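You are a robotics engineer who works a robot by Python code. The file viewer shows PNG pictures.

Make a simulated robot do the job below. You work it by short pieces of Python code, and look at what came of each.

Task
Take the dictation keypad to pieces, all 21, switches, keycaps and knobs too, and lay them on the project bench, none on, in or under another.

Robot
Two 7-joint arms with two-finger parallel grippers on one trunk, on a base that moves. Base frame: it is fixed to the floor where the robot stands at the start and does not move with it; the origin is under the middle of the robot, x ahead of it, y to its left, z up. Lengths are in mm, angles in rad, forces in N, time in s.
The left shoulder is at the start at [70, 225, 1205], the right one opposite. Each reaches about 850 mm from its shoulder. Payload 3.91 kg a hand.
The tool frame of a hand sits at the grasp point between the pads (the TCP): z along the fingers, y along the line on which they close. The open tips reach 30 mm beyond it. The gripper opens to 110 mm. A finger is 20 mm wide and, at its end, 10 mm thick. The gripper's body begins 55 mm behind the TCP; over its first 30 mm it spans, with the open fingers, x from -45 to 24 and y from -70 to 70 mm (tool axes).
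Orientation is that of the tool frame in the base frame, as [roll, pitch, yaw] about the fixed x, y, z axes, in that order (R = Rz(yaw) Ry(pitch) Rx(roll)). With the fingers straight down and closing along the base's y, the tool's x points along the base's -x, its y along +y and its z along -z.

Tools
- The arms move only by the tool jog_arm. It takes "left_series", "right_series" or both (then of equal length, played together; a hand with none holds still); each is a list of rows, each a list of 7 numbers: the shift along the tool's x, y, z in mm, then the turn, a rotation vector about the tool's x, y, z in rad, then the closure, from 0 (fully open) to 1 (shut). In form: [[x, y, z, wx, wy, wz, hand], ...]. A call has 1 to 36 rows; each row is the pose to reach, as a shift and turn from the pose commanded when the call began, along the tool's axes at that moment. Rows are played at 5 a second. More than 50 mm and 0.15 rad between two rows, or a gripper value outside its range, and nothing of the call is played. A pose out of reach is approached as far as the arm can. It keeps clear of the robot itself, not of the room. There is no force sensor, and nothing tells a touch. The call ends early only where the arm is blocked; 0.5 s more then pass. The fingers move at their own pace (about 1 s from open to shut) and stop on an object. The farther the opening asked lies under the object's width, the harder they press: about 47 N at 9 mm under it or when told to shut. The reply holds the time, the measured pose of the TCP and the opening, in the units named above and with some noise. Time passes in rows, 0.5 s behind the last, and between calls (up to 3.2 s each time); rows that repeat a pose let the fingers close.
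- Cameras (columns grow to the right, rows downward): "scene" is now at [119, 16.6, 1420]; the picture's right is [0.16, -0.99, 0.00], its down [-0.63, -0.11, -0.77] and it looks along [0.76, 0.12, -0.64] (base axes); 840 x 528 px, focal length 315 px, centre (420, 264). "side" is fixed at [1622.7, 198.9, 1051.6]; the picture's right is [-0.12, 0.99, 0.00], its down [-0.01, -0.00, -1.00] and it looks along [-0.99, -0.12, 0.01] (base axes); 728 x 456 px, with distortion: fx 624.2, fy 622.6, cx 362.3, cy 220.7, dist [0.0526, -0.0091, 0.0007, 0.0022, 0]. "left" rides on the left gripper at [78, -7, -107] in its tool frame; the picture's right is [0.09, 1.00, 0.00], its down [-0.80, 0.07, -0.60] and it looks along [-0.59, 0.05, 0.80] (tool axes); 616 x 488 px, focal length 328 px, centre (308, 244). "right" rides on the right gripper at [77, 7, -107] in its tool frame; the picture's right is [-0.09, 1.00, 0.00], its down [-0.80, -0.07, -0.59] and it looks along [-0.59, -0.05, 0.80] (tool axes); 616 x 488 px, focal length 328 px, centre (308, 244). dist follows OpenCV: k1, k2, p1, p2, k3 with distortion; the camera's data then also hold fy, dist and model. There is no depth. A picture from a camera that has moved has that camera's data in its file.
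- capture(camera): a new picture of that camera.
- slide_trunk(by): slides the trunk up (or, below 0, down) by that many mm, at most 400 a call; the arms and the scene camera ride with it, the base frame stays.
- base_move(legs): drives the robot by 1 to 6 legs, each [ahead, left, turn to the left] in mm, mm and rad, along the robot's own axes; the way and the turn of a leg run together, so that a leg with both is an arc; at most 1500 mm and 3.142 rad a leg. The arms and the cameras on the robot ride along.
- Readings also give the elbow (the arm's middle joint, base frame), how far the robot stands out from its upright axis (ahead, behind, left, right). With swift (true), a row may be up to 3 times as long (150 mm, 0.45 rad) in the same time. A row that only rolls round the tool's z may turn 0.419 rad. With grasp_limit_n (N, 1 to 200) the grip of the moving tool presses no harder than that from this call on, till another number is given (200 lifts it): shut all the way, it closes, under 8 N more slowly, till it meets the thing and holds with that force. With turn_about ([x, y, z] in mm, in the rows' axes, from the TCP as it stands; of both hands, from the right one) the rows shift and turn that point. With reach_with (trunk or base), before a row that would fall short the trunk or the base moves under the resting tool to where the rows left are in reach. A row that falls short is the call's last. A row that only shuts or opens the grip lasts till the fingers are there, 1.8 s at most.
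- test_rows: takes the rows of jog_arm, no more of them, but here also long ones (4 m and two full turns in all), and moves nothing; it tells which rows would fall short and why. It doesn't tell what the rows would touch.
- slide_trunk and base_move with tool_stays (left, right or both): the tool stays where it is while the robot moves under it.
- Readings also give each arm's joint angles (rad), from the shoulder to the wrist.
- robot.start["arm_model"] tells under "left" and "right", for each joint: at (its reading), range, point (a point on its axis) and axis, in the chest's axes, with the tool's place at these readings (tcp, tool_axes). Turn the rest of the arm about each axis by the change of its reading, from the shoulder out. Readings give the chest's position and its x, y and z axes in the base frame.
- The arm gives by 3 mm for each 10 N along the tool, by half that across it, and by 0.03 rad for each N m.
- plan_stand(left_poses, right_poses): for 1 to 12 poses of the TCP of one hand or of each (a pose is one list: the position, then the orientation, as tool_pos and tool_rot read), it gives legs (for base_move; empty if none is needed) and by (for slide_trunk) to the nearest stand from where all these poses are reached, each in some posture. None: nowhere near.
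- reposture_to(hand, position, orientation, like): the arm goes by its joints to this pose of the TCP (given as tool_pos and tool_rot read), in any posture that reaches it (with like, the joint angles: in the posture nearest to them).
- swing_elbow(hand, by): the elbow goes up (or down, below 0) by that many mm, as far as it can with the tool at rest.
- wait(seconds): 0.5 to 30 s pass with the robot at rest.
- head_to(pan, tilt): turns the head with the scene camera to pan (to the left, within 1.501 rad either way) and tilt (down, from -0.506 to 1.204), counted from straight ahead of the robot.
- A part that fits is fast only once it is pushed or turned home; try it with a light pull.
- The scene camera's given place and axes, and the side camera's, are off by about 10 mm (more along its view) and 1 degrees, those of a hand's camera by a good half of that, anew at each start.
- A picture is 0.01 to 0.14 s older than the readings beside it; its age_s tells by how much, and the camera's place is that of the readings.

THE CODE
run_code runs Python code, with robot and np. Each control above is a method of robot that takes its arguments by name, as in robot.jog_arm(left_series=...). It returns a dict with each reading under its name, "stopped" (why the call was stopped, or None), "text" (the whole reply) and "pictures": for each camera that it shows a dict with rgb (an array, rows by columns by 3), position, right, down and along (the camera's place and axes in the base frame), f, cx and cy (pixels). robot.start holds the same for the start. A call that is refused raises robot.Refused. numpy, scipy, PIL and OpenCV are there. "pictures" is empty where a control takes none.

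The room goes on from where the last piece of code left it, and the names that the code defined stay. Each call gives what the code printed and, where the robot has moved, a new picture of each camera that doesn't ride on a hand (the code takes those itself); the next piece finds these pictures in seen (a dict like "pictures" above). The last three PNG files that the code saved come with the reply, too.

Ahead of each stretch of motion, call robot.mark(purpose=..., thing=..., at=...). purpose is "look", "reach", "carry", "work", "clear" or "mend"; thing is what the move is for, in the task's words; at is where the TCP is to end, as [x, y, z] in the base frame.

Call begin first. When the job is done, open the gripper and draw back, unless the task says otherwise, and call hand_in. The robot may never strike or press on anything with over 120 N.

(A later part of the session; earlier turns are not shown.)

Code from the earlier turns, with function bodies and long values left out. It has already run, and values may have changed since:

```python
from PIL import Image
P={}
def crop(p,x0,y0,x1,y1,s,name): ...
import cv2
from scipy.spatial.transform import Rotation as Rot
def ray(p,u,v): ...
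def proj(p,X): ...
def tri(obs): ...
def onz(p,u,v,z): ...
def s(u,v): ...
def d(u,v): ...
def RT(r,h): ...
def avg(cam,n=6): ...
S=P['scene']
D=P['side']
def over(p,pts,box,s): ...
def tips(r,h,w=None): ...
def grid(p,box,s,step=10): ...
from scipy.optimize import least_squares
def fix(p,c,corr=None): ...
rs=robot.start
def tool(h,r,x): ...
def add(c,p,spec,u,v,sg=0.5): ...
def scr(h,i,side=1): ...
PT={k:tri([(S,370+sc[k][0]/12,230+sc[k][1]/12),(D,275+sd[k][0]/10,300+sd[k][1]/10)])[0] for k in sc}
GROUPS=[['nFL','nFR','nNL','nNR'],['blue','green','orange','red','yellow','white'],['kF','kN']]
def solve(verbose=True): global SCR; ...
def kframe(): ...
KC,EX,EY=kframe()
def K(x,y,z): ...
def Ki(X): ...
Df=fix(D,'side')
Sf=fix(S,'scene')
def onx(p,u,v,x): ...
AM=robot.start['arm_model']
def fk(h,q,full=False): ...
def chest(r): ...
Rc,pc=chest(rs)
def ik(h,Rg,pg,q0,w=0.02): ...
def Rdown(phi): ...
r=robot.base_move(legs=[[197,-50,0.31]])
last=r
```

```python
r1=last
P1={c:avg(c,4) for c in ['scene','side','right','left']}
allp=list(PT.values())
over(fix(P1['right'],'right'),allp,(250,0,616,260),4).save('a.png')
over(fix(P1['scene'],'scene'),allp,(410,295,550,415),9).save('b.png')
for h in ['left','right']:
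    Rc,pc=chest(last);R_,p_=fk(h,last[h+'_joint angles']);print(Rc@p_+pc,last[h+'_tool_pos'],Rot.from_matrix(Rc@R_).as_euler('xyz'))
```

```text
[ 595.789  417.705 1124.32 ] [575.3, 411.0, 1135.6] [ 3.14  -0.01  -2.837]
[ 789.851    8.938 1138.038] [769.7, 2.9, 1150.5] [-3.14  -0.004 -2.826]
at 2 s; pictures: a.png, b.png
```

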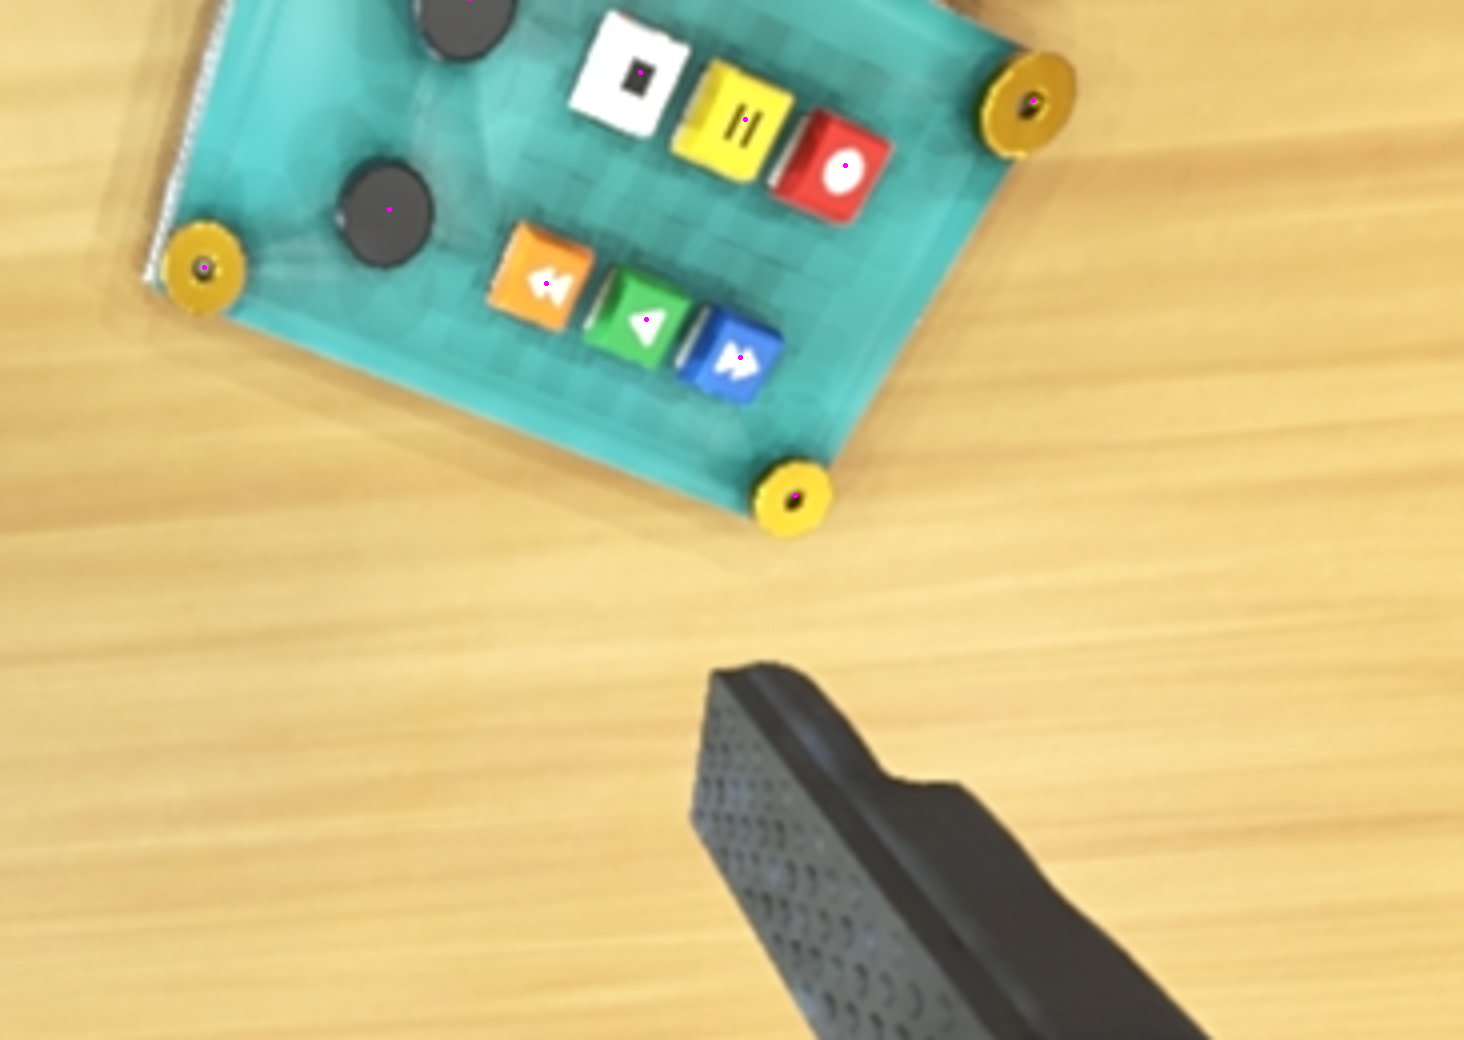

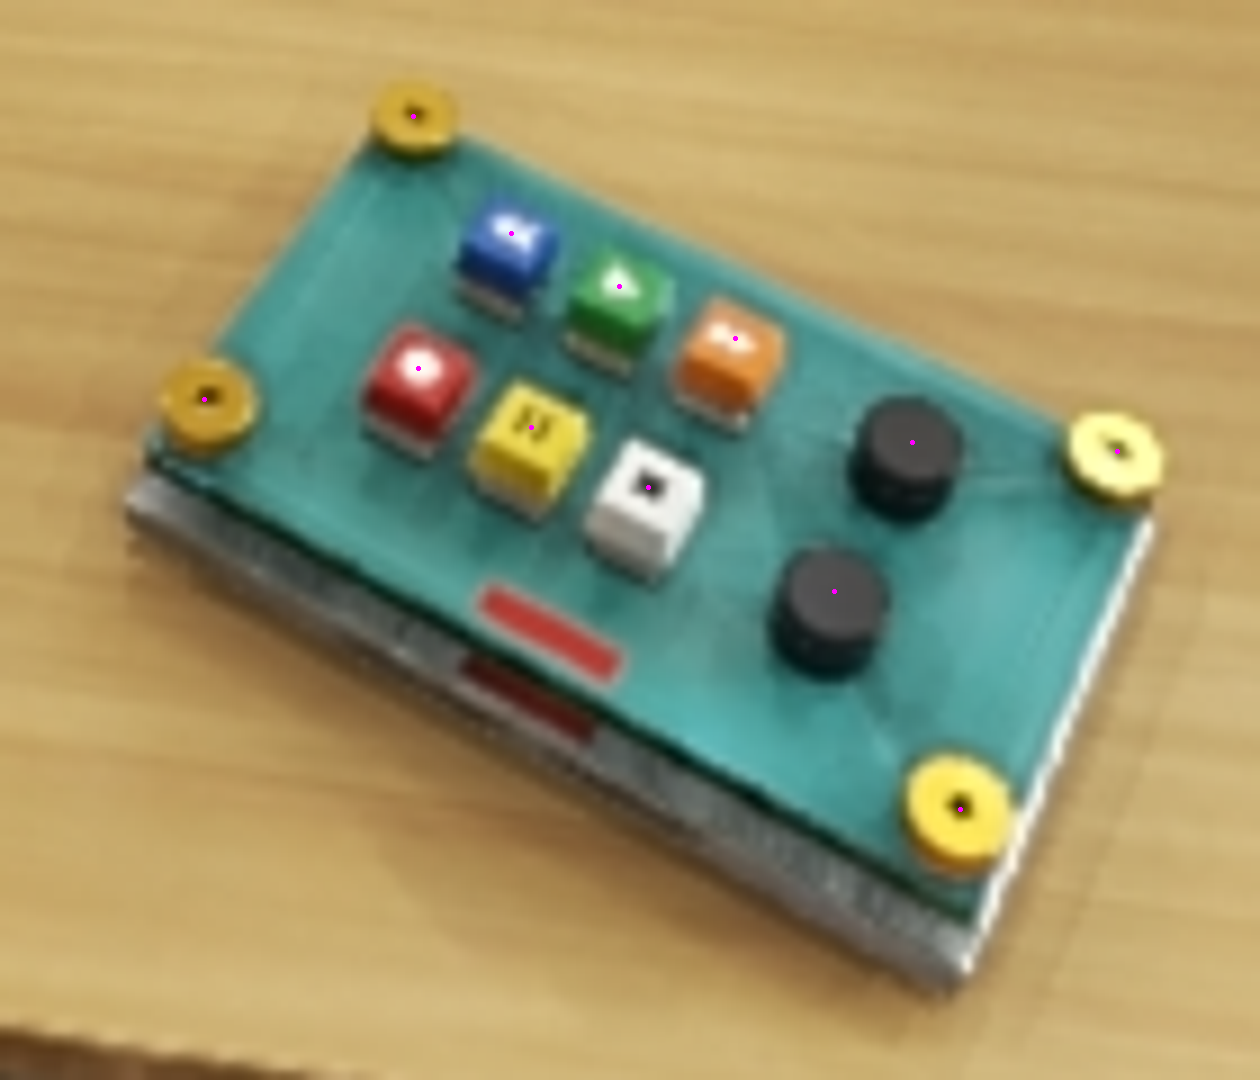

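```python
for k,(u,v) in {'nFR':(204,268),'nFL':(794,500),'nNL':(1030,105),'white':(638,78),'yellow':(743,125),'red':(843,172),'kF':(387,213)}.items(): add('right',P1['right'],('pt',k),250+u/4,v/4,0.4)
for k,(u,v) in {'nFL':(414,114),'nFR':(1117,449),'nNL':(207,396),'nNR':(961,805),'white':(648,486),'yellow':(532,426),'red':(419,368),'kF':(910,439),'kN':(834,589)}.items(): add('scene',P1['scene'],('pt',k),410+u/9,295+v/9,0.4)
solve(False);KC,EX,EY=kframe()
CMD={h:RT(last,h) for h in ['left','right']};WID={'left':110.,'right':110.}
LOG=[]
def mkrows(h,poses):
    R0,p0=CMD[h];rows=[]
    for R_,p_,w in poses:
        rows.append([*map(float,R0.T@(p_-p0)),*map(float,Rot.from_matrix(R0.T@R_).as_rotvec()),float(np.clip(1-w/110,0,1))])
    return rows
def play(right=None,left=None,show=True,**kw):
    global last
    a={}
    if right is not None:a['right_series']=mkrows('right',right)
    if left is not None:a['left_series']=mkrows('left',left)
    r=robot.jog_arm(**a,**kw);last=r
    for h,ps in(('right',right),('left',left)):
        if ps is None:continue
        CMD[h]=(ps[-1][0],np.array(ps[-1][1],float));WID[h]=ps[-1][2]
        R_,p_=RT(r,h);e=p_-CMD[h][1];er=Rot.from_matrix(R_@CMD[h][0].T).as_rotvec()
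        LOG.append((h,r['t'],CMD[h][1],e,er))
        if show:print(h,'t',r['t'],'K',Ki(p_).round(1),'err',np.array([e@EX,e@EY,e[2]]).round(1),'rot',er.round(3),'w',r[h+'_width'],'q',np.round(r[h+'_joint angles'],2))
    if r['stopped']:print('STOPPED',r['stopped'],r['text']);raise RuntimeError('stopped')
    return r
def ease(s):return s*s*(3-2*s)
def slerp(Ra,Rb,s):return Rot.from_rotvec(s*Rot.from_matrix(Rb@Ra.T).as_rotvec()).as_matrix()@Ra
def line(h,R1,p1,w1,n,start=None):
    R0,p0,w0=start if start else (*CMD[h],WID[h])
    return [(slerp(R0,R1,ease(i/n)),p0+(p1-p0)*ease(i/n),w0+(w1-w0)*ease(i/n)) for i in range(1,n+1)]
RK=Rdown(np.arctan2(-EY[1],-EY[0]))
g=PT['kN'].copy();g[2]=912+30+30
robot.mark(purpose='reach',thing='near knob',at=[*map(float,PT['kN'][:2]),930])
play(line('right',RK,g,33,13))
P2={c:avg(c,4) for c in ['side','right']}
over(fix(P2['right'],'right'),list(PT.values())+tips(last,'right'),(100,60,520,340),3.5).save('a.png')
```

```text
cost 27.137546829837756 83 scr [ 23.265  45.826  25.148 -62.543]
scene [11.144  2.538 19.221 -0.011  0.013 -0.003]
side [-1.73   6.866  1.719  0.002 -0.003  0.004]
left [-0.475 -4.188 -3.075 -0.019  0.008  0.003]
right [-0.111  2.82   4.461 -0.     0.01   0.006]
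nFL [770.439 158.607 904.995] [0.682 0.452 0.816]
nFR [752.587  -4.497 905.06 ] [0.677 0.461 0.809]
nNL [678.942 168.597 904.961] [0.601 0.393 0.794]
nNR [661.457   5.423 905.019] [0.766 0.523 0.804]
blue [741.406 125.01  914.413] [0.906 0.529 0.801]
green [738.809  99.637 914.433] [1.721 0.727 0.804]
orange [736.999  73.588 914.44 ] [1.708 0.746 0.803]
red [699.965 129.998 914.41 ] [0.606 0.396 0.791]
yellow [696.982 104.218 914.451] [0.6   0.386 0.789]
white [694.31   78.347 914.447] [0.597 0.393 0.793]
kF [731.073  33.857 911.453] [0.627 0.447 0.878]
kN [690.489  38.889 911.46 ] [0.941 0.549 0.879]
right t 6.4 K [-20.2 -46.4 970.7] err [ 0.4 -0.8 -1.3] rot [-0.003  0.002 -0.001] w 37.2 q [ 2.14  0.35 -2.24  1.77 -1.02  0.44  1.78]
at 6 s; pictures: scene, side, a.png
```

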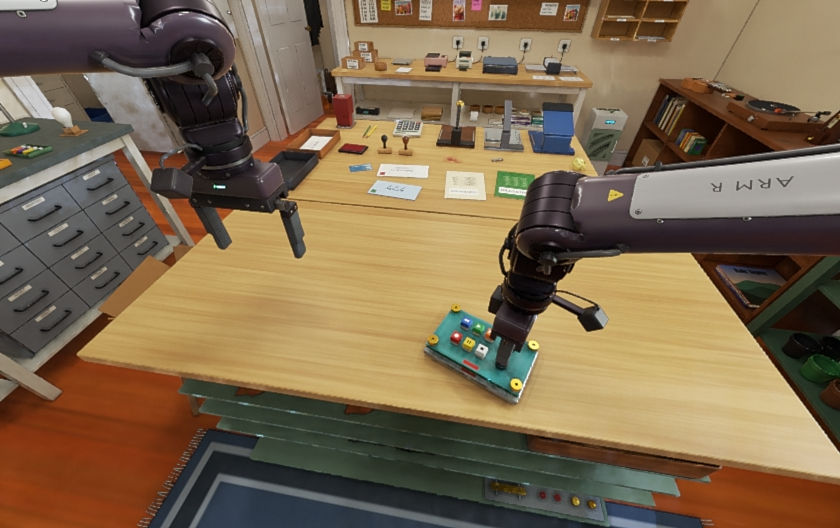

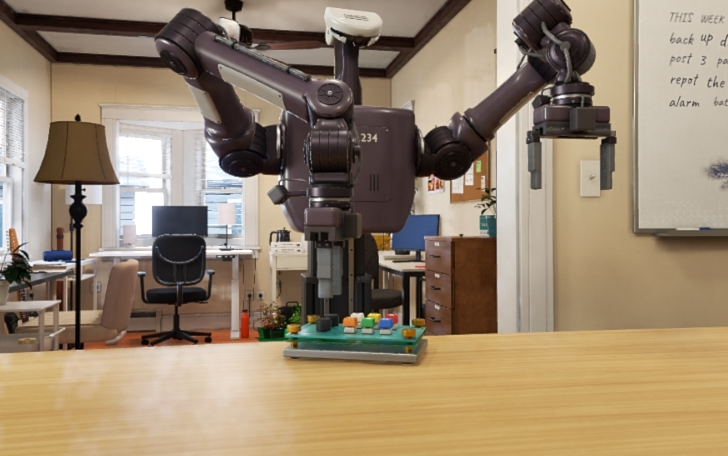

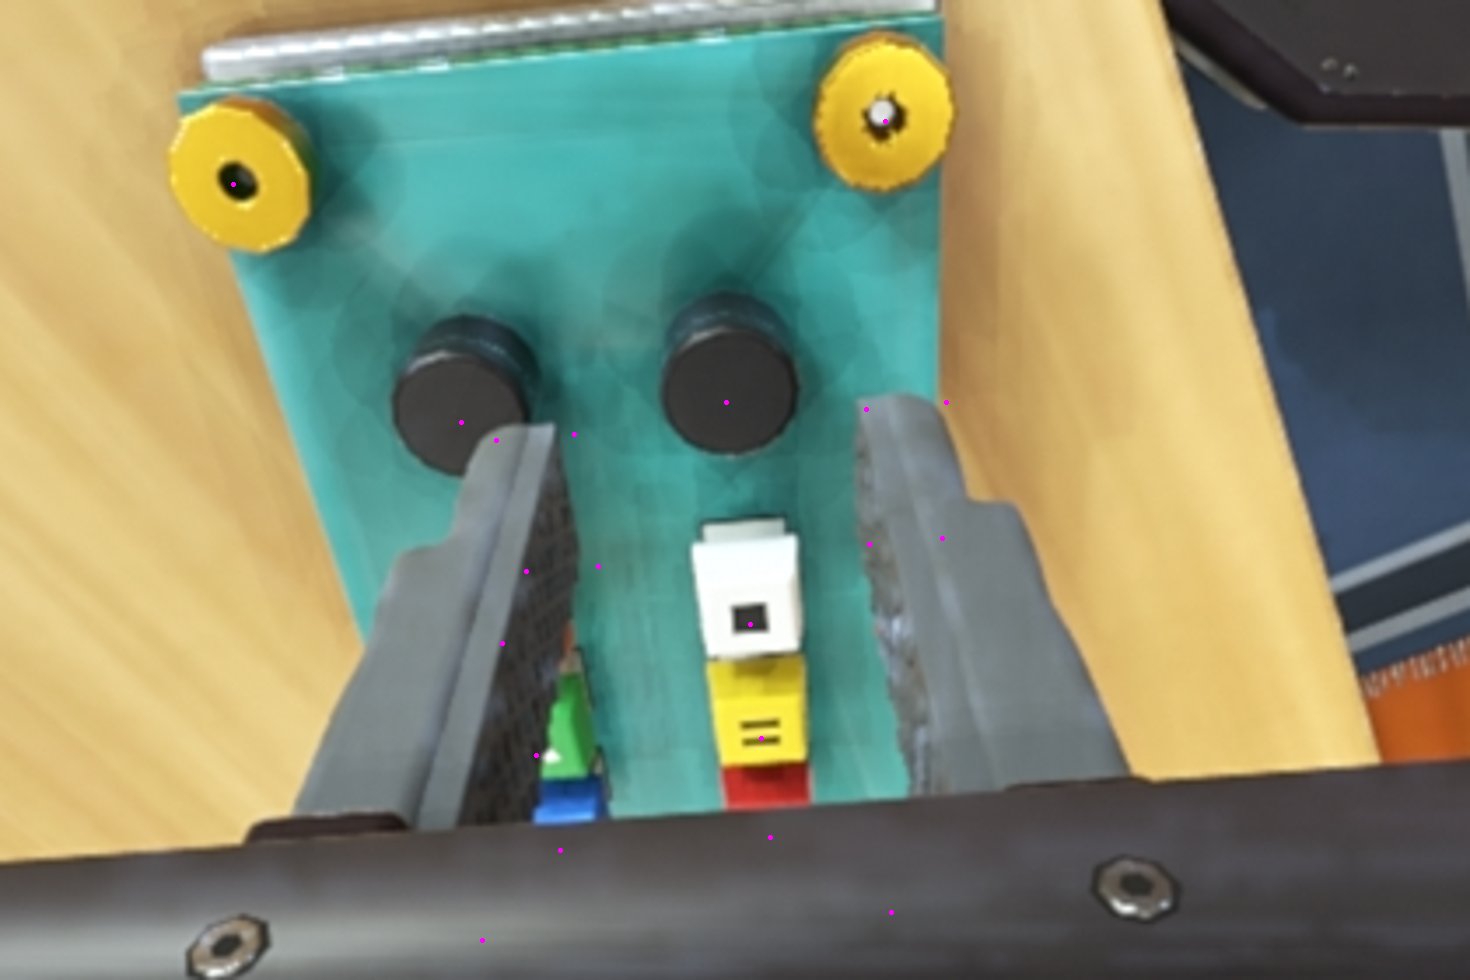

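```python
def camRT(p):
    A=np.stack([p['right'],p['down'],p['along']],1).astype(float);U,_,Vt=np.linalg.svd(A);return U@Vt,np.array(p['position'],float)
MNT={}
for h in ['left','right']:
    ms=[]
    for r_,p in((rs,P[h]),(r1,P1[h])):
        R_,t_=RT(r_,h);A,o=camRT(p);ms.append((R_.T@A,R_.T@(o-t_)));print(h,ms[-1][1],Rot.from_matrix(ms[-1][0]).as_rotvec())
    MNT[h]=(Rot.from_matrix([m[0] for m in ms]).mean().as_matrix(),np.mean([m[1] for m in ms],0))
def toolfrom(p,h):
    A,o=camRT(p);R_=A@MNT[h][0].T;return R_,o-R_@MNT[h][1]
print(Ki(toolfrom(P2['right'],'right')[1]))
P3={c:avg(c,4) for c in ['side','right','scene']}
R_,t_=toolfrom(P3['right'],'right');print(Ki(t_),Rot.from_matrix(R_@RK.T).as_rotvec(),Ki(CMD['right'][1]))
def tips2(R,t,w):return [t+R@np.array([x,sg*(w/2+y),30]) for sg in(-1,1) for x in(-10,10) for y in (0,10)]
over(fix(P3['right'],'right'),list(PT.values())+tips2(R_,t_,33),(130,40,410,300),5).save('a.png')
over(fix(P3['side'],'side'),list(PT.values())+tips2(R_,t_,33),(275,260,435,375),8).save('b.png')
```

```text
left [  78.844   -6.108 -106.912] [-0.514 -0.473  1.429]
left [  76.289   -7.951 -107.932] [-0.515 -0.47   1.428]
right [  77.386    7.251 -106.471] [-0.482 -0.524  1.597]
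right [  77.158    6.862 -107.581] [-0.484 -0.528  1.597]
[-18.676 -47.822 969.274]
[-18.676 -47.822 969.274] [-0.002  0.002 -0.001] [-20.575 -45.624 972.   ]
at 6 s; pictures: a.png, b.png
```

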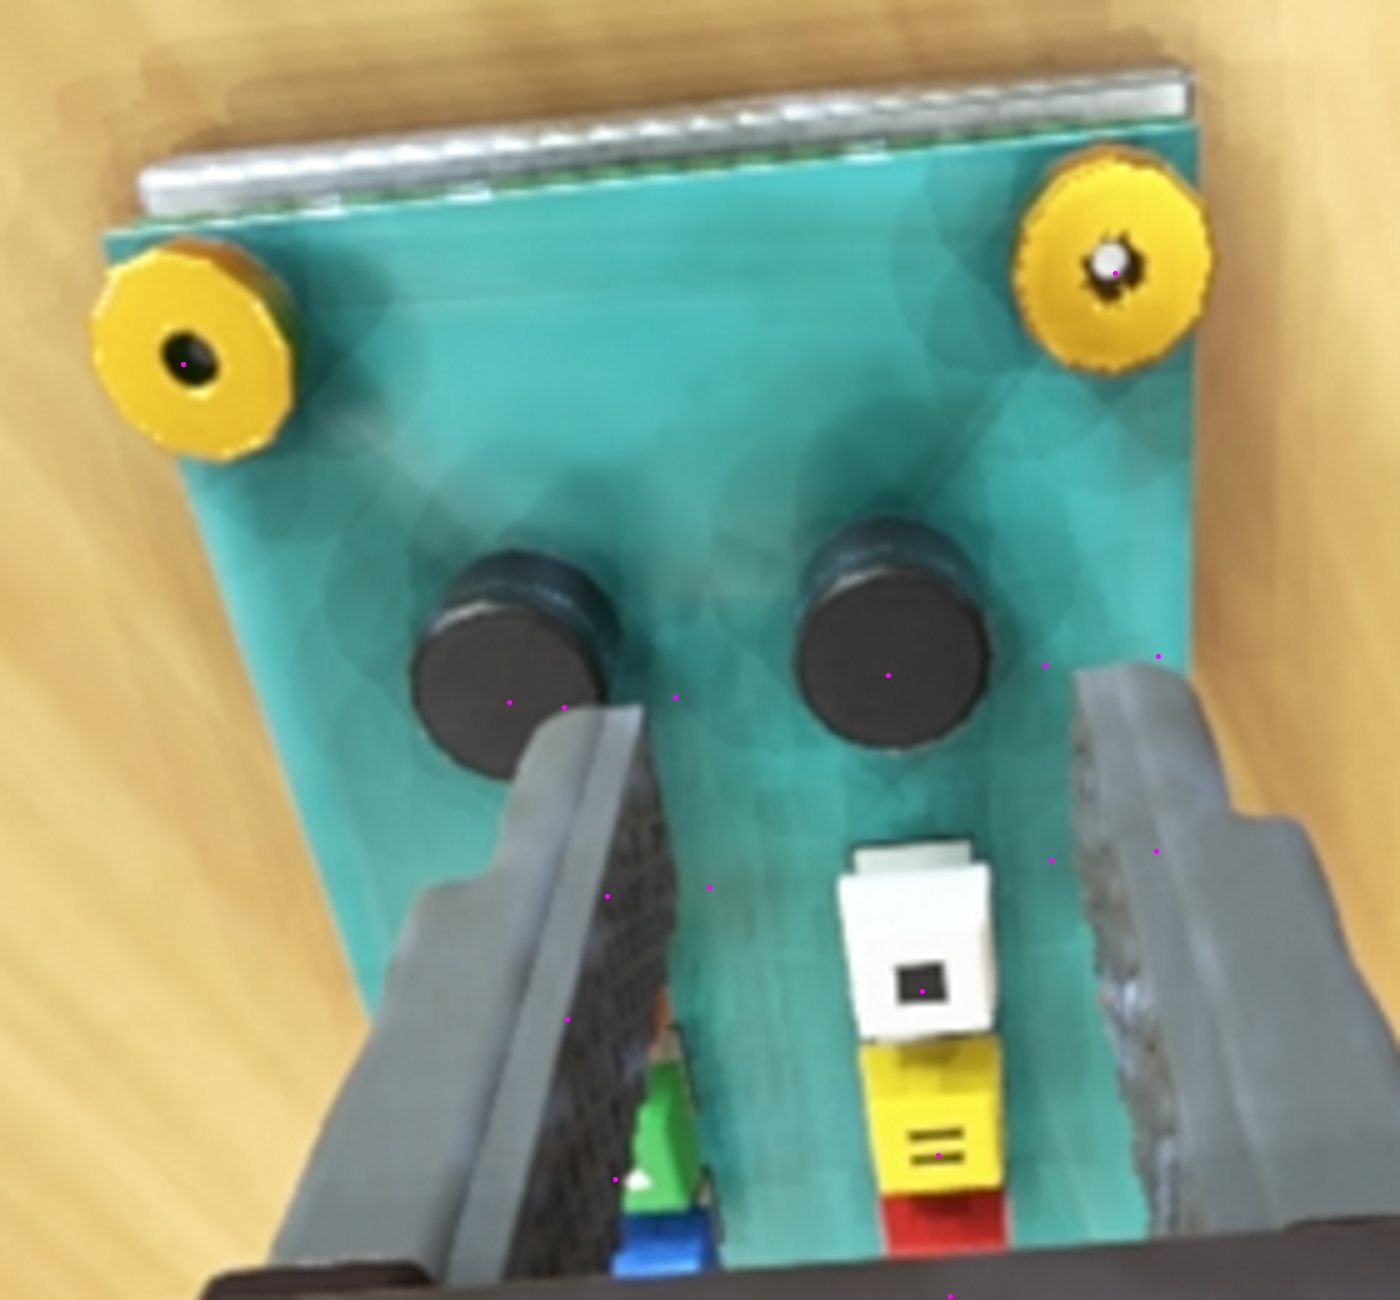

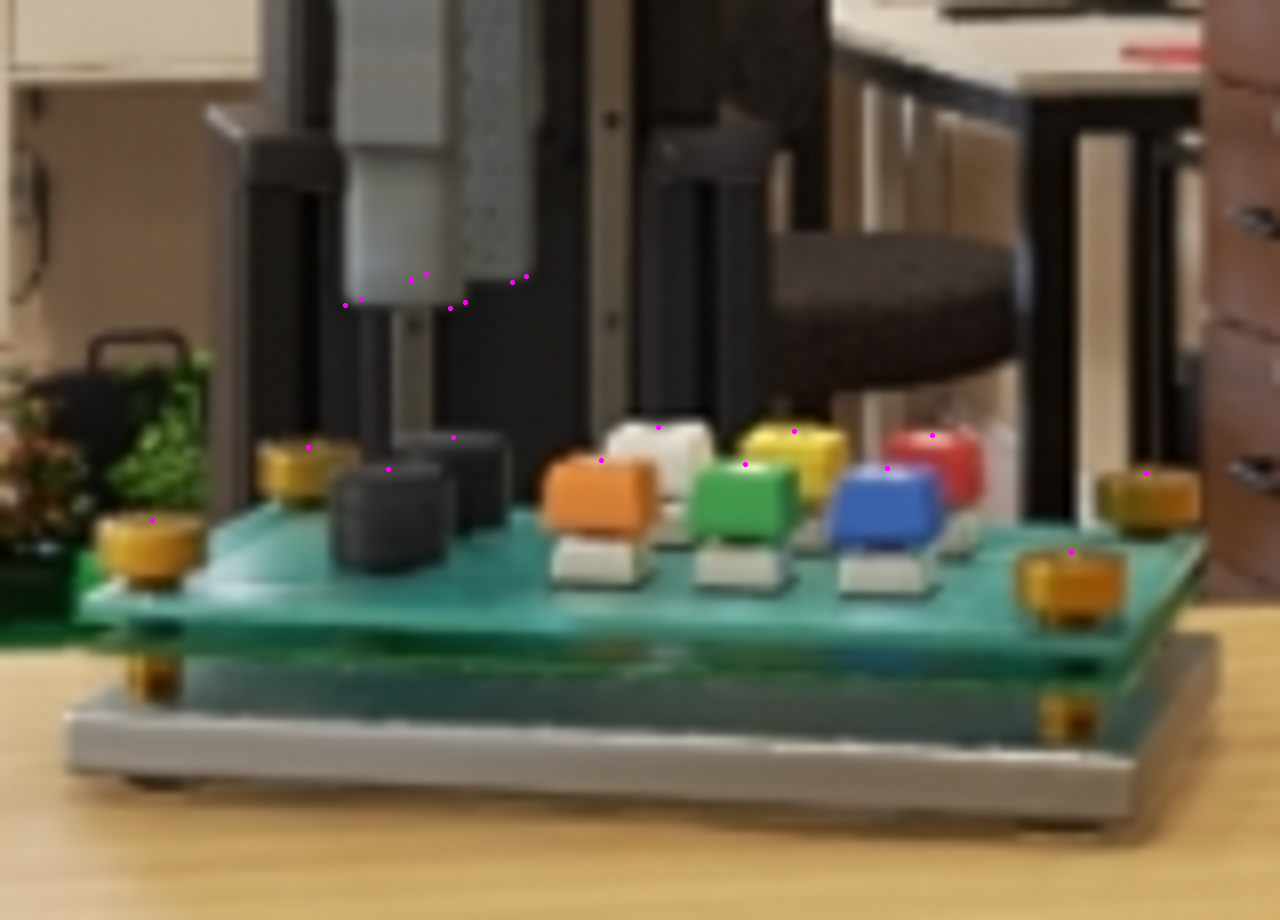

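```python
p=P3['right']
for k,(u,v) in {'nFR':(190,358),'nNR':(1113,266),'white':(921,983),'yellow':(937,1146),'kF':(506,689),'kN':(894,659)}.items(): add('right',p,('pt',k),130+u/5,40+v/5,0.3)
solve(False);KC,EX,EY=kframe();print(KC,EX)
for n in PT:print(n,Ki(PT[n]))
pf=fix(p,'right')
for n,u,v,z in [('plate c',105,233,892),('plate c',1197,127,892),('plate edge',1191,660,892),('plate edge',370,1020,892),('base',137,175,872),('base',1195,70,872),('knob l',797,660,911.5),('knob r',991,659,911.5),('nut l',1013,266,905),('nut r',1214,262,905),
  ('cap',838,878,903),('cap',989,866,903),('sw',853,850,894),('sw',971,841,894),('tip',641,706,t_[2]-30),('tip',1074,671,t_[2]-30)]:
    print(n,Ki(onz(pf,130+u/5,40+v/5,z)))
```

```text
cost 33.9181408636117 89 scr [ 23.057  45.822  25.147 -62.615]
scene [10.474  1.14  19.005 -0.014  0.014 -0.002]
side [-2.567 10.696 -0.206  0.005 -0.002  0.004]
left [-0.551 -3.816 -3.048 -0.017  0.008  0.003]
right [0.038 3.068 4.535 0.    0.008 0.004]
nFL [770.797 158.438 903.685] [0.425 0.4   0.536]
nFR [752.686  -4.634 903.773] [0.241 0.251 0.533]
nNL [679.102 168.462 903.683] [0.324 0.363 0.519]
nNR [661.743   5.07  903.744] [0.164 0.24  0.524]
blue [741.781 124.814 913.086] [0.681 0.477 0.517]
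green [738.918  99.316 913.104] [1.593 0.685 0.522]
orange [737.098  73.23  913.112] [1.575 0.699 0.522]
red [700.18  129.829 913.1  ] [0.333 0.366 0.511]
yellow [697.238 103.922 913.117] [0.207 0.314 0.498]
white [694.531  78.063 913.131] [0.187 0.294 0.503]
kF [731.641  33.112 909.957] [0.229 0.284 0.593]
kN [689.948  38.036 909.996] [0.185 0.303 0.593]
[716.082  81.834   0.   ] [ 0.994 -0.108  0.   ]
nFL [ 46.121  82.066 903.685]
nFR [ 45.73  -82.009 903.773]
nNL [-46.121  82.127 903.683]
nNR [-45.73  -82.184 903.744]
blue [ 20.906  45.504 913.086]
green [ 20.815  19.846 913.104]
orange [ 21.823  -6.284 913.112]
red [-20.993  45.996 913.1  ]
yellow [-21.12   19.923 913.117]
white [-21.017  -6.076 913.131]
kF [ 20.73  -46.756 909.957]
kN [-21.25  -46.365 909.996]
plate c [ 55.007 -91.962 892.   ]
plate c [-55.486 -91.644 892.   ]
plate edge [-56.056 -35.041 892.   ]
plate edge [ 55.5    7.72 892.  ]
base [ 58.136 -94.347 872.   ]
base [-58.436 -94.087 872.   ]
knob l [-11.054 -47.944 911.5  ]
knob r [-31.579 -46.147 911.5  ]
nut l [-36.001 -83.309 905.   ]
nut r [-55.238 -81.926 905.   ]
cap [-11.835 -15.525 903.   ]
cap [-30.273 -15.483 903.   ]
sw [-13.457 -14.016 894.   ]
sw [-28.449 -13.916 894.   ]
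tip [  0.933 -57.047 939.274]
tip [-37.808 -56.817 939.274]
at 6 s; pictures: none, as the robot has not moved
```

```python
CMD['right']=(CMD['right'][0],0.6*t_+0.4*RT(last,'right')[1])
g=K(-21.1,-46.3,927.5)
robot.mark(purpose='reach',thing='near knob',at=g.tolist())
play(line('right',RK,g,31,4))
def look(box=(200,100,420,280),s=5,w=None,pts=[],name='a.png',side=True,h='right',sbox=(275,270,435,375)):
    global PH,PD
    PH=avg(h,2);R_,t_=toolfrom(PH,h);e=t_-CMD[h][1];print('cam pose K',Ki(t_).round(1),'err',np.array([e@EX,e@EY,e[2]]).round(1))
    a=over(fix(PH,h),list(pts)+(tips2(R_,t_,w) if w else []),box,s)
    if side:
        PD=avg('side',3);b=over(fix(PD,'side'),list(pts),sbox,a.size[1]/(sbox[3]-sbox[1])*0.7)
        c=Image.new('RGB',(a.size[0]+b.size[0],a.size[1]));c.paste(a,(0,0));c.paste(b,(a.size[0],0));a=c
    a.save(name)
look(s=4,w=last['right_width'],pts=[PT['kN']])
```

```text
right t 8.5 K [-22.8 -45.3 928. ] err [-1.7  1.   0.5] rot [ 0.001 -0.004 -0.001] w 31.1 q [ 2.02  0.35 -2.22  1.75 -1.03  0.32  1.78]
cam pose K [-22.1 -45.2 928.2] err [-1.   1.1  0.7]
at 8 s; pictures: scene, side, a.png
```

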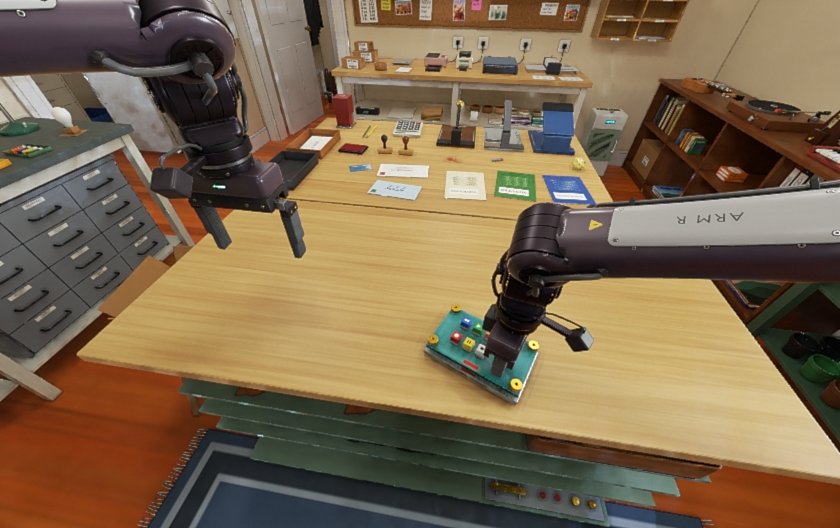

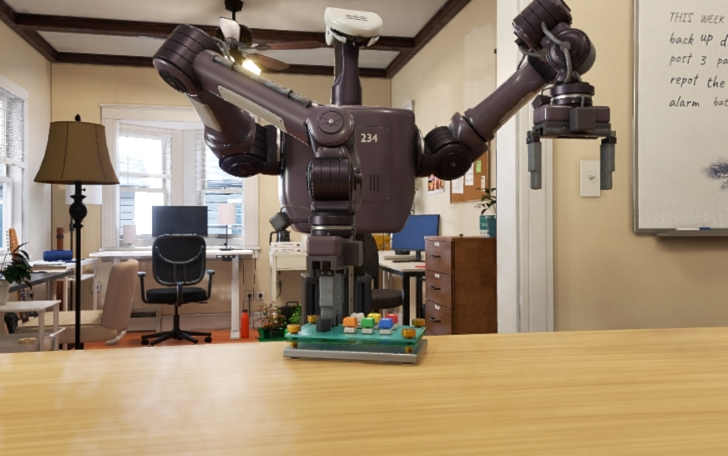

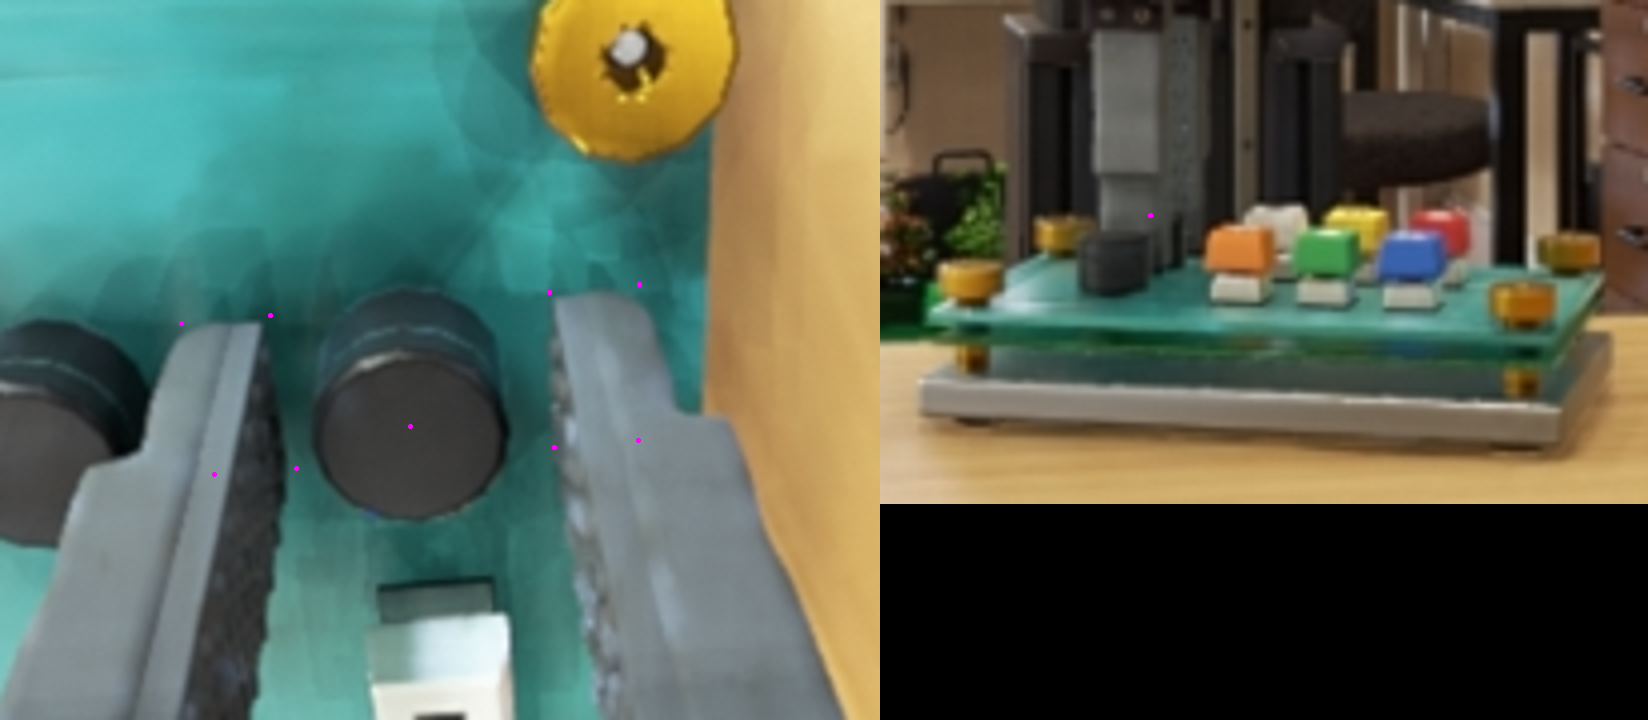

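```python
D0=avg('side',6)
g=g+EX*0.6
robot.mark(purpose='work',thing='near knob',at=(g+[0,0,4]).tolist())
play([(RK,g,31),(RK,g,0),(RK,g+[0,0,1.5],0),(RK,g+[0,0,3],0),(RK,g+[0,0,4],0)],grasp_limit_n=30)
look(s=4,w=last['right_width'],pts=[PT['kN']])
def shift(A,B,box):
    a=cv2.cvtColor(A['rgb'],cv2.COLOR_RGB2GRAY).astype(np.float32);b=cv2.cvtColor(B['rgb'],cv2.COLOR_RGB2GRAY).astype(np.float32)
    x0,y0,x1,y1=box;m=4
    W=np.array([[1,0,m],[0,1,m]],np.float32)
    try:cc,W=cv2.findTransformECC(a[y0:y1,x0:x1],b[y0-m:y1+m,x0-m:x1+m],W,cv2.MOTION_TRANSLATION,(3,50,1e-4),None,1)
    except Exception as e:return None
    return np.round([(W[0,2]-m)*1.37,-(W[1,2]-m)*1.37,cc],2)
def kpshift(B=None):
    B=B or PD;print('keypad shift (y,z) right end',shift(D0,B,(279,343,305,362)),'left end',shift(D0,B,(398,347,430,367)))
kpshift()
```

```text
right t 10.3 K [-22.3 -46.1 930.3] err [-1.8  0.2 -1.2] rot [-0.    -0.002 -0.002] w 20.9 q [ 2.02  0.35 -2.21  1.75 -1.03  0.32  1.78]
cam pose K [-22.2 -44.7 929. ] err [-1.7  1.6 -2.5]
keypad shift (y,z) right end [0.1  0.06 1.  ] left end [-0.04 -0.04  1.  ]
at 10 s; pictures: scene, side, a.png
```

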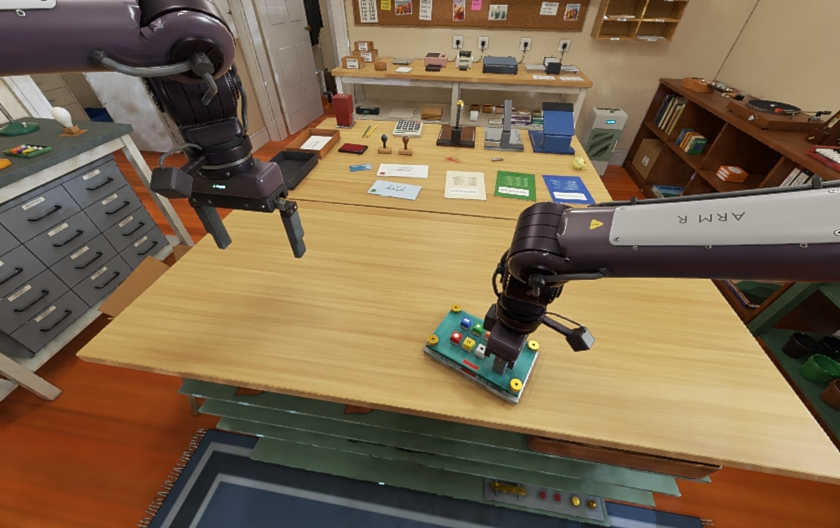

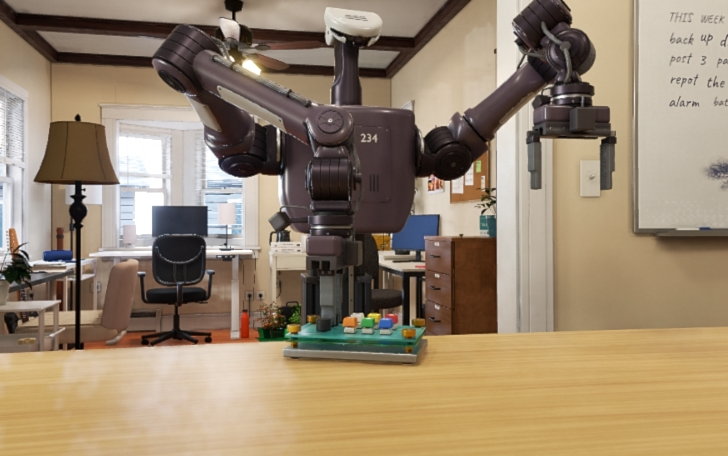

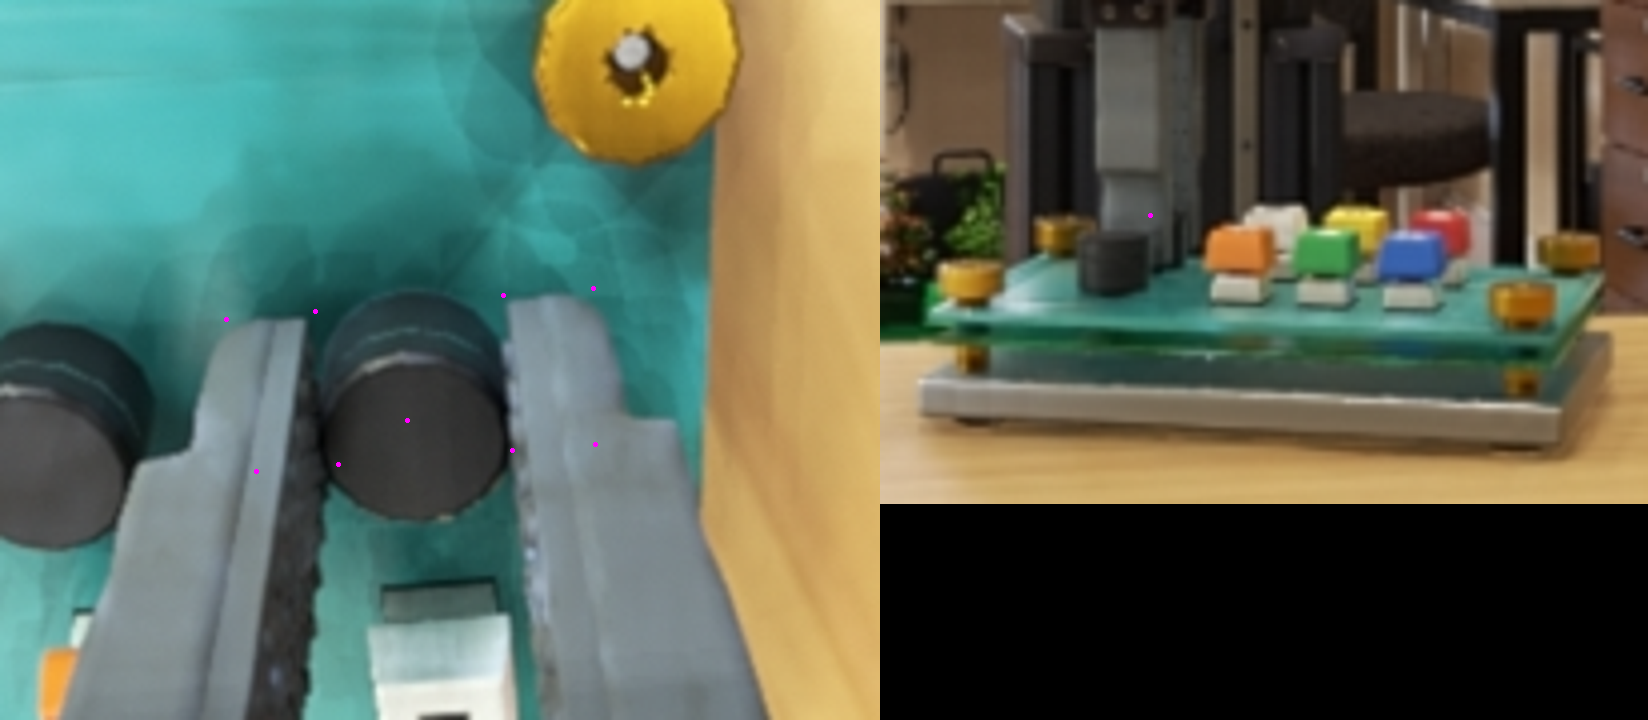

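```python
robot.mark(purpose='work',thing='near knob',at=(g+[0,0,8]).tolist())
play([(RK,g+[0,0,z],0) for z in (5.5,7,8)])
look(s=4,w=last['right_width'],pts=[PT['kN']]);kpshift()
```

```text
right t 11.2 K [-20.8 -44.  933.3] err [-0.3  2.3 -2.2] rot [-0.002  0.001 -0.002] w 20.9 q [ 2.03  0.35 -2.21  1.75 -1.04  0.34  1.77]
cam pose K [-18.8 -44.2 934. ] err [ 1.7  2.1 -1.5]
keypad shift (y,z) right end [1.22 4.02 0.8 ] left end [0.48 0.04 0.99]
at 11 s; pictures: scene, side, a.png
```

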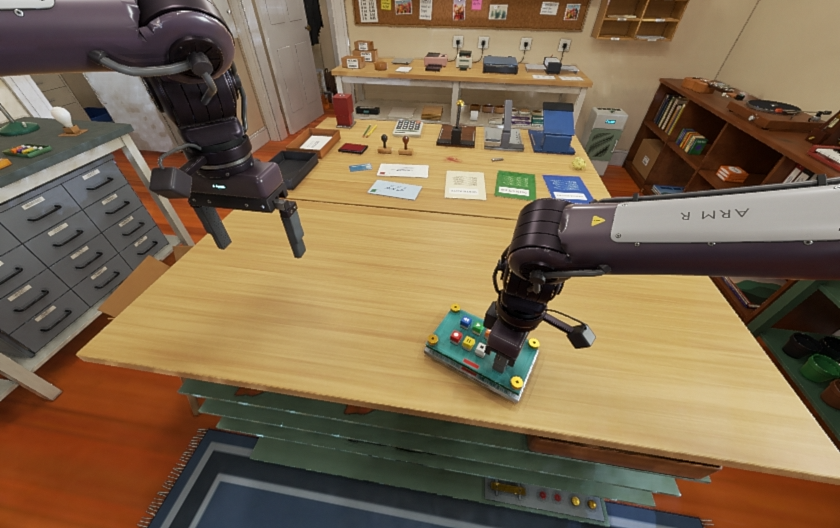

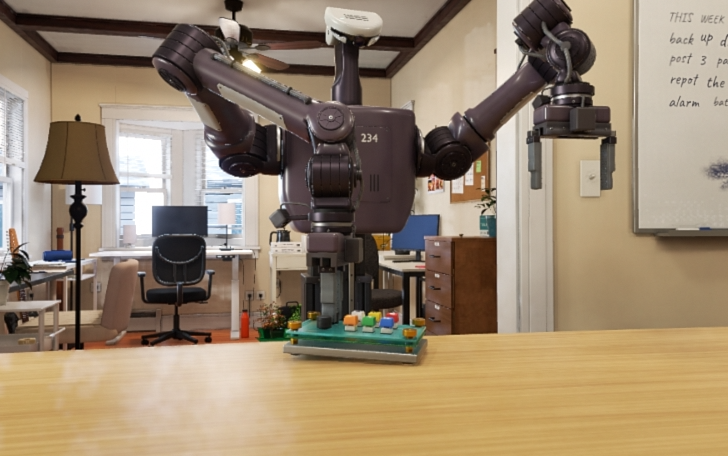

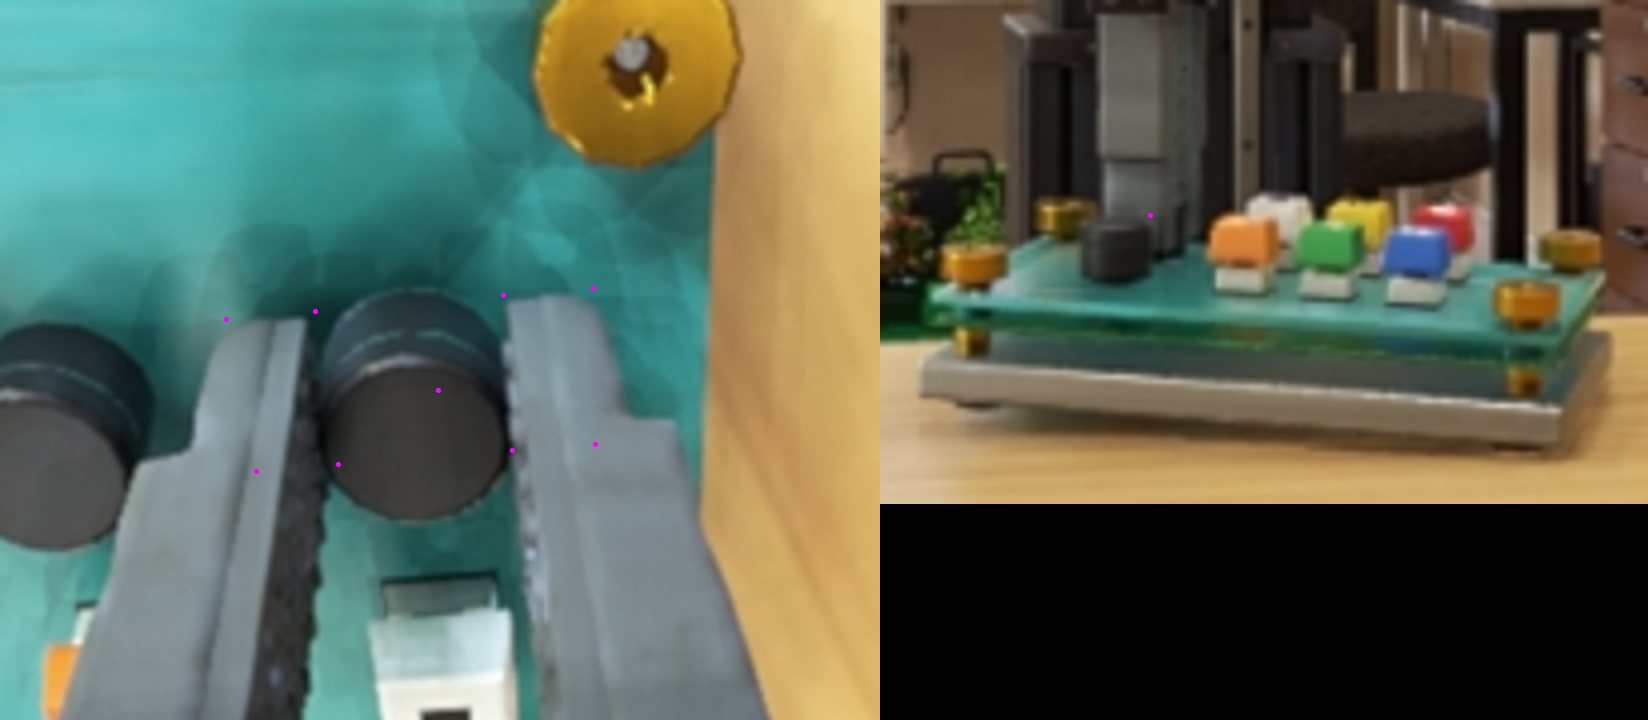

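```python
def Rtilt(az,tilt,camlow=True):
    # az: azimuth from the tips toward the wrist; tilt from vertical
    u=np.array([np.cos(az),np.sin(az),0]);z=-u*np.sin(tilt)-np.array([0,0,np.cos(tilt)])
    x=u*np.cos(tilt)-np.array([0,0,np.sin(tilt)])
    if not camlow:x=-x
    return np.stack([x,np.cross(z,x),z],1)
AZ=np.arctan2(EY[1],EY[0])
def ikb(h,Rg,pg,q0=None,r=None):
    r=r or last;Rc,pc=chest(r);q=np.array(r[h+'_joint angles']);R_,p_=fk(h,q);off=np.array(r[h+'_tool_pos'])-(Rc@p_+pc)
    return ik(h,Rc.T@Rg,Rc.T@(pg-off-pc),q if q0 is None else q0)
print(last['text'])
for tilt in (45,55):
  for daz in (0,15,30):
    for yp in (24,70):
        R_=Rtilt(AZ+np.radians(daz),np.radians(tilt));tcp=K(0,yp,890.5)-R_@np.array([10,0,30])
        q,e=ikb('left',R_,tcp,np.array([2.0,0.6,-2.2,1.2,-0.8,1.0,0.6]));print(tilt,daz,yp,q,round(e,1))
```

```text
t: 11.2
left_tool_pos: [577.2, 413.1, 1134.2]
left_tool_rot: [3.14, 0.007, -2.836]
left_width: 110.0
left_joint angles: [2.564, 0.723, -2.386, 1.679, -1.452, 0.665, 2.265]
left_elbow: [275.6, 438.1, 1394.5]
right_tool_pos: [690.6, 40.3, 933.3]
right_tool_rot: [3.141, -0.002, -1.681]
right_width: 20.9
right_joint angles: [2.03, 0.354, -2.208, 1.752, -1.037, 0.335, 1.772]
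right_elbow: [616.9, -215.7, 1317.8]
right joints allow a turn about the tool's z of: [1.396, -4.887]
trunk travel left (down, up): [-700.0, 240.0]
robot x, y, heading: [203.7, -16.3, 0.31]
stands out: [543.0, 265.0, 496.0, 386.0]
chest position: [206.8, -14.8, 1210.3]
chest axes: [[0.9521, 0.3056, -0.0053], [-0.3056, 0.9522, -0.0009], [0.0048, 0.0024, 1.0]]
head pan, tilt: [0.164, 0.717]
45 0 24 [ 1.584  0.333 -1.906  1.195 -0.787  0.788  0.68 ] 0.0
45 0 70 [ 1.622  0.366 -1.991  1.141 -0.768  0.891  0.629] 0.0
45 15 24 [ 1.507  0.495 -1.778  1.417 -0.719  0.502  0.915] 0.0
45 15 70 [ 1.589  0.538 -1.911  1.381 -0.641  0.623  0.909] 0.0
45 30 24 [ 1.459  0.6   -1.733  1.606 -0.629  0.232  1.148] 0.0
45 30 70 [ 1.534  0.659 -1.834  1.571 -0.578  0.345  1.125] 0.0
55 0 24 [ 1.528  0.363 -1.93   1.144 -0.634  0.944  0.704] 0.0
55 0 70 [ 1.584  0.389 -2.066  1.096 -0.515  1.067  0.74 ] 0.0
55 15 24 [ 1.47   0.549 -1.837  1.408 -0.506  0.634  0.936] 0.0
55 15 70 [ 1.461  0.594 -1.808  1.335 -0.591  0.72   0.834] 0.0
55 30 24 [ 1.376  0.676 -1.735  1.615 -0.444  0.315  1.091] 0.0
55 30 70 [ 1.371  0.738 -1.709  1.561 -0.491  0.412  1.024] 0.0
at 11 s; pictures: none, as the robot has not moved
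```

```python
RL=Rtilt(AZ,np.radians(55))
def ltcp(x,y,z,R_=None):
    R_=RL if R_ is None else R_
    return K(x,y,z)-R_@np.array([10,0,30])
def trap(s,a=0.25):
    v=1/(1-a)
    return v*s*s/(2*a) if s<a else (1-v*(1-s)**2/(2*a) if s>1-a else v*(s-a/2))
def bez(ps,s):
    ps=[np.array(p,float) for p in ps]
    while len(ps)>1:ps=[a+(b-a)*s for a,b in zip(ps[:-1],ps[1:])]
    return ps[0]
def curve(h,R1,ctrl,w1,n,start=None,rend=1.0,wr=(0,0.7)):
    R0,p0,w0=start if start else (*CMD[h],WID[h]);out=[]
    for i in range(1,n+1):
        s=i/n;out.append((slerp(R0,R1,trap(min(1,s/rend))),bez([p0]+list(ctrl),trap(s)),w0+(w1-w0)*np.clip((s-wr[0])/(wr[1]-wr[0]),0,1)))
    return out
def steps(h,ps):
    R0,p0=CMD[h];m=[0,0]
    for R_,p_,w in ps:
        m=[max(m[0],np.linalg.norm(p_-p0)),max(m[1],np.linalg.norm(Rot.from_matrix(R_@R0.T).as_rotvec()))];R0,p0=R_,p_
    return np.round(m,3)
CMD['left']=(CMD['left'][0],(CMD['left'][1]+RT(last,'left')[1])/2)
pre=ltcp(0,32,890.5+22)
Lp=curve('left',RL,[pre+EY*60+[0,0,80],pre],74,20)
print(steps('left',Lp));print(robot.test_rows(left_series=mkrows('left',Lp))['text'])
```

```text
[33.139  0.142]
every row is in reach
at 11 s; pictures: scene, side
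```

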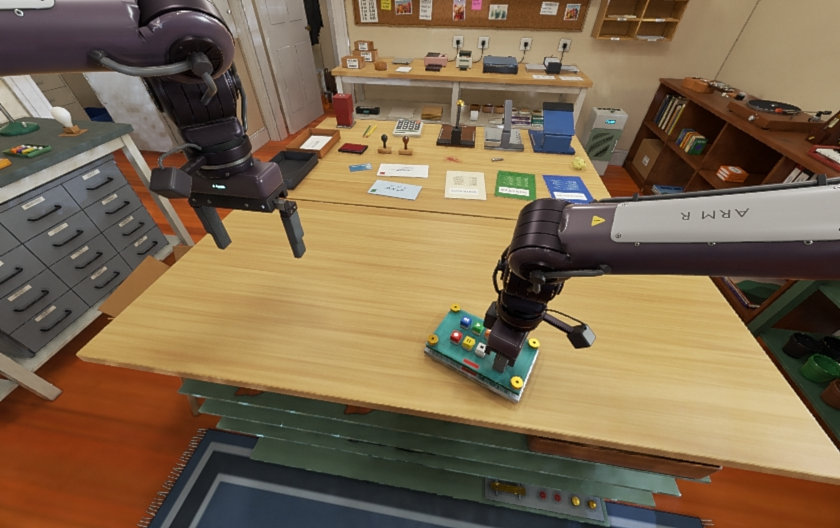

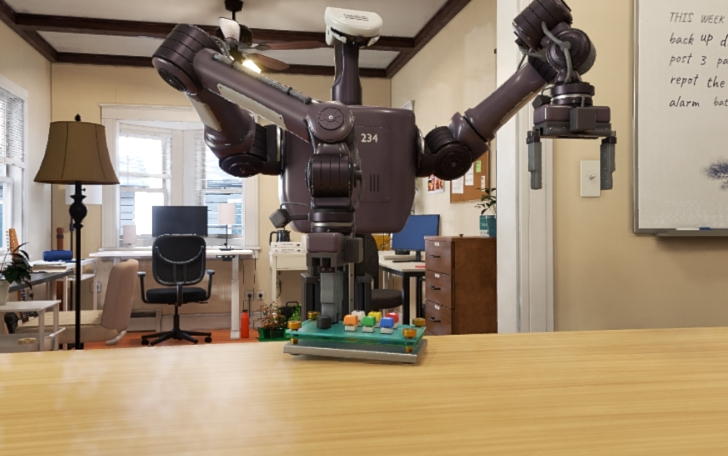

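```python
robot.mark(purpose='reach',thing='keypad plate, to hold it down',at=pre.tolist())
Rp=[(RK,g+[0,0,8-7.5*ease(min(1,i/5))],0) for i in range(1,21)]
play(right=Rp,left=Lp)
PD=avg('side',4);kpshift()
PL=avg('left',2);R_,t_=toolfrom(PL,'left');print(Ki(t_),Ki(pre))
over(fix(PD,'side'),tips(last,'left'),(260,190,560,380),5).save('a.png')
over(fix(PL,'left'),list(PT.values())+tips2(R_,t_,last['left_width']),(50,20,566,330),3).save('b.png')
```

```text
right t 16.2 K [-20.7 -46.1 929.2] err [-0.2  0.2  1.2] rot [ 0.    -0.005 -0.004] w 20.9 q [ 2.02  0.36 -2.21  1.76 -1.03  0.32  1.77]
left t 16.2 K [ -0.8  50.9 936.6] err [-0.8  0.  -1.3] rot [ 0.004  0.002 -0.001] w 73.8 q [ 1.68  0.38 -2.18  1.24 -0.24  1.02  1.02]
keypad shift (y,z) right end [-1.04 -0.19  0.98] left end [ 0.45 -0.07  0.94]
[  0.221  51.72  936.438] [ -0.     50.839 937.899]
at 16 s; pictures: scene, side, a.png, b.png
```

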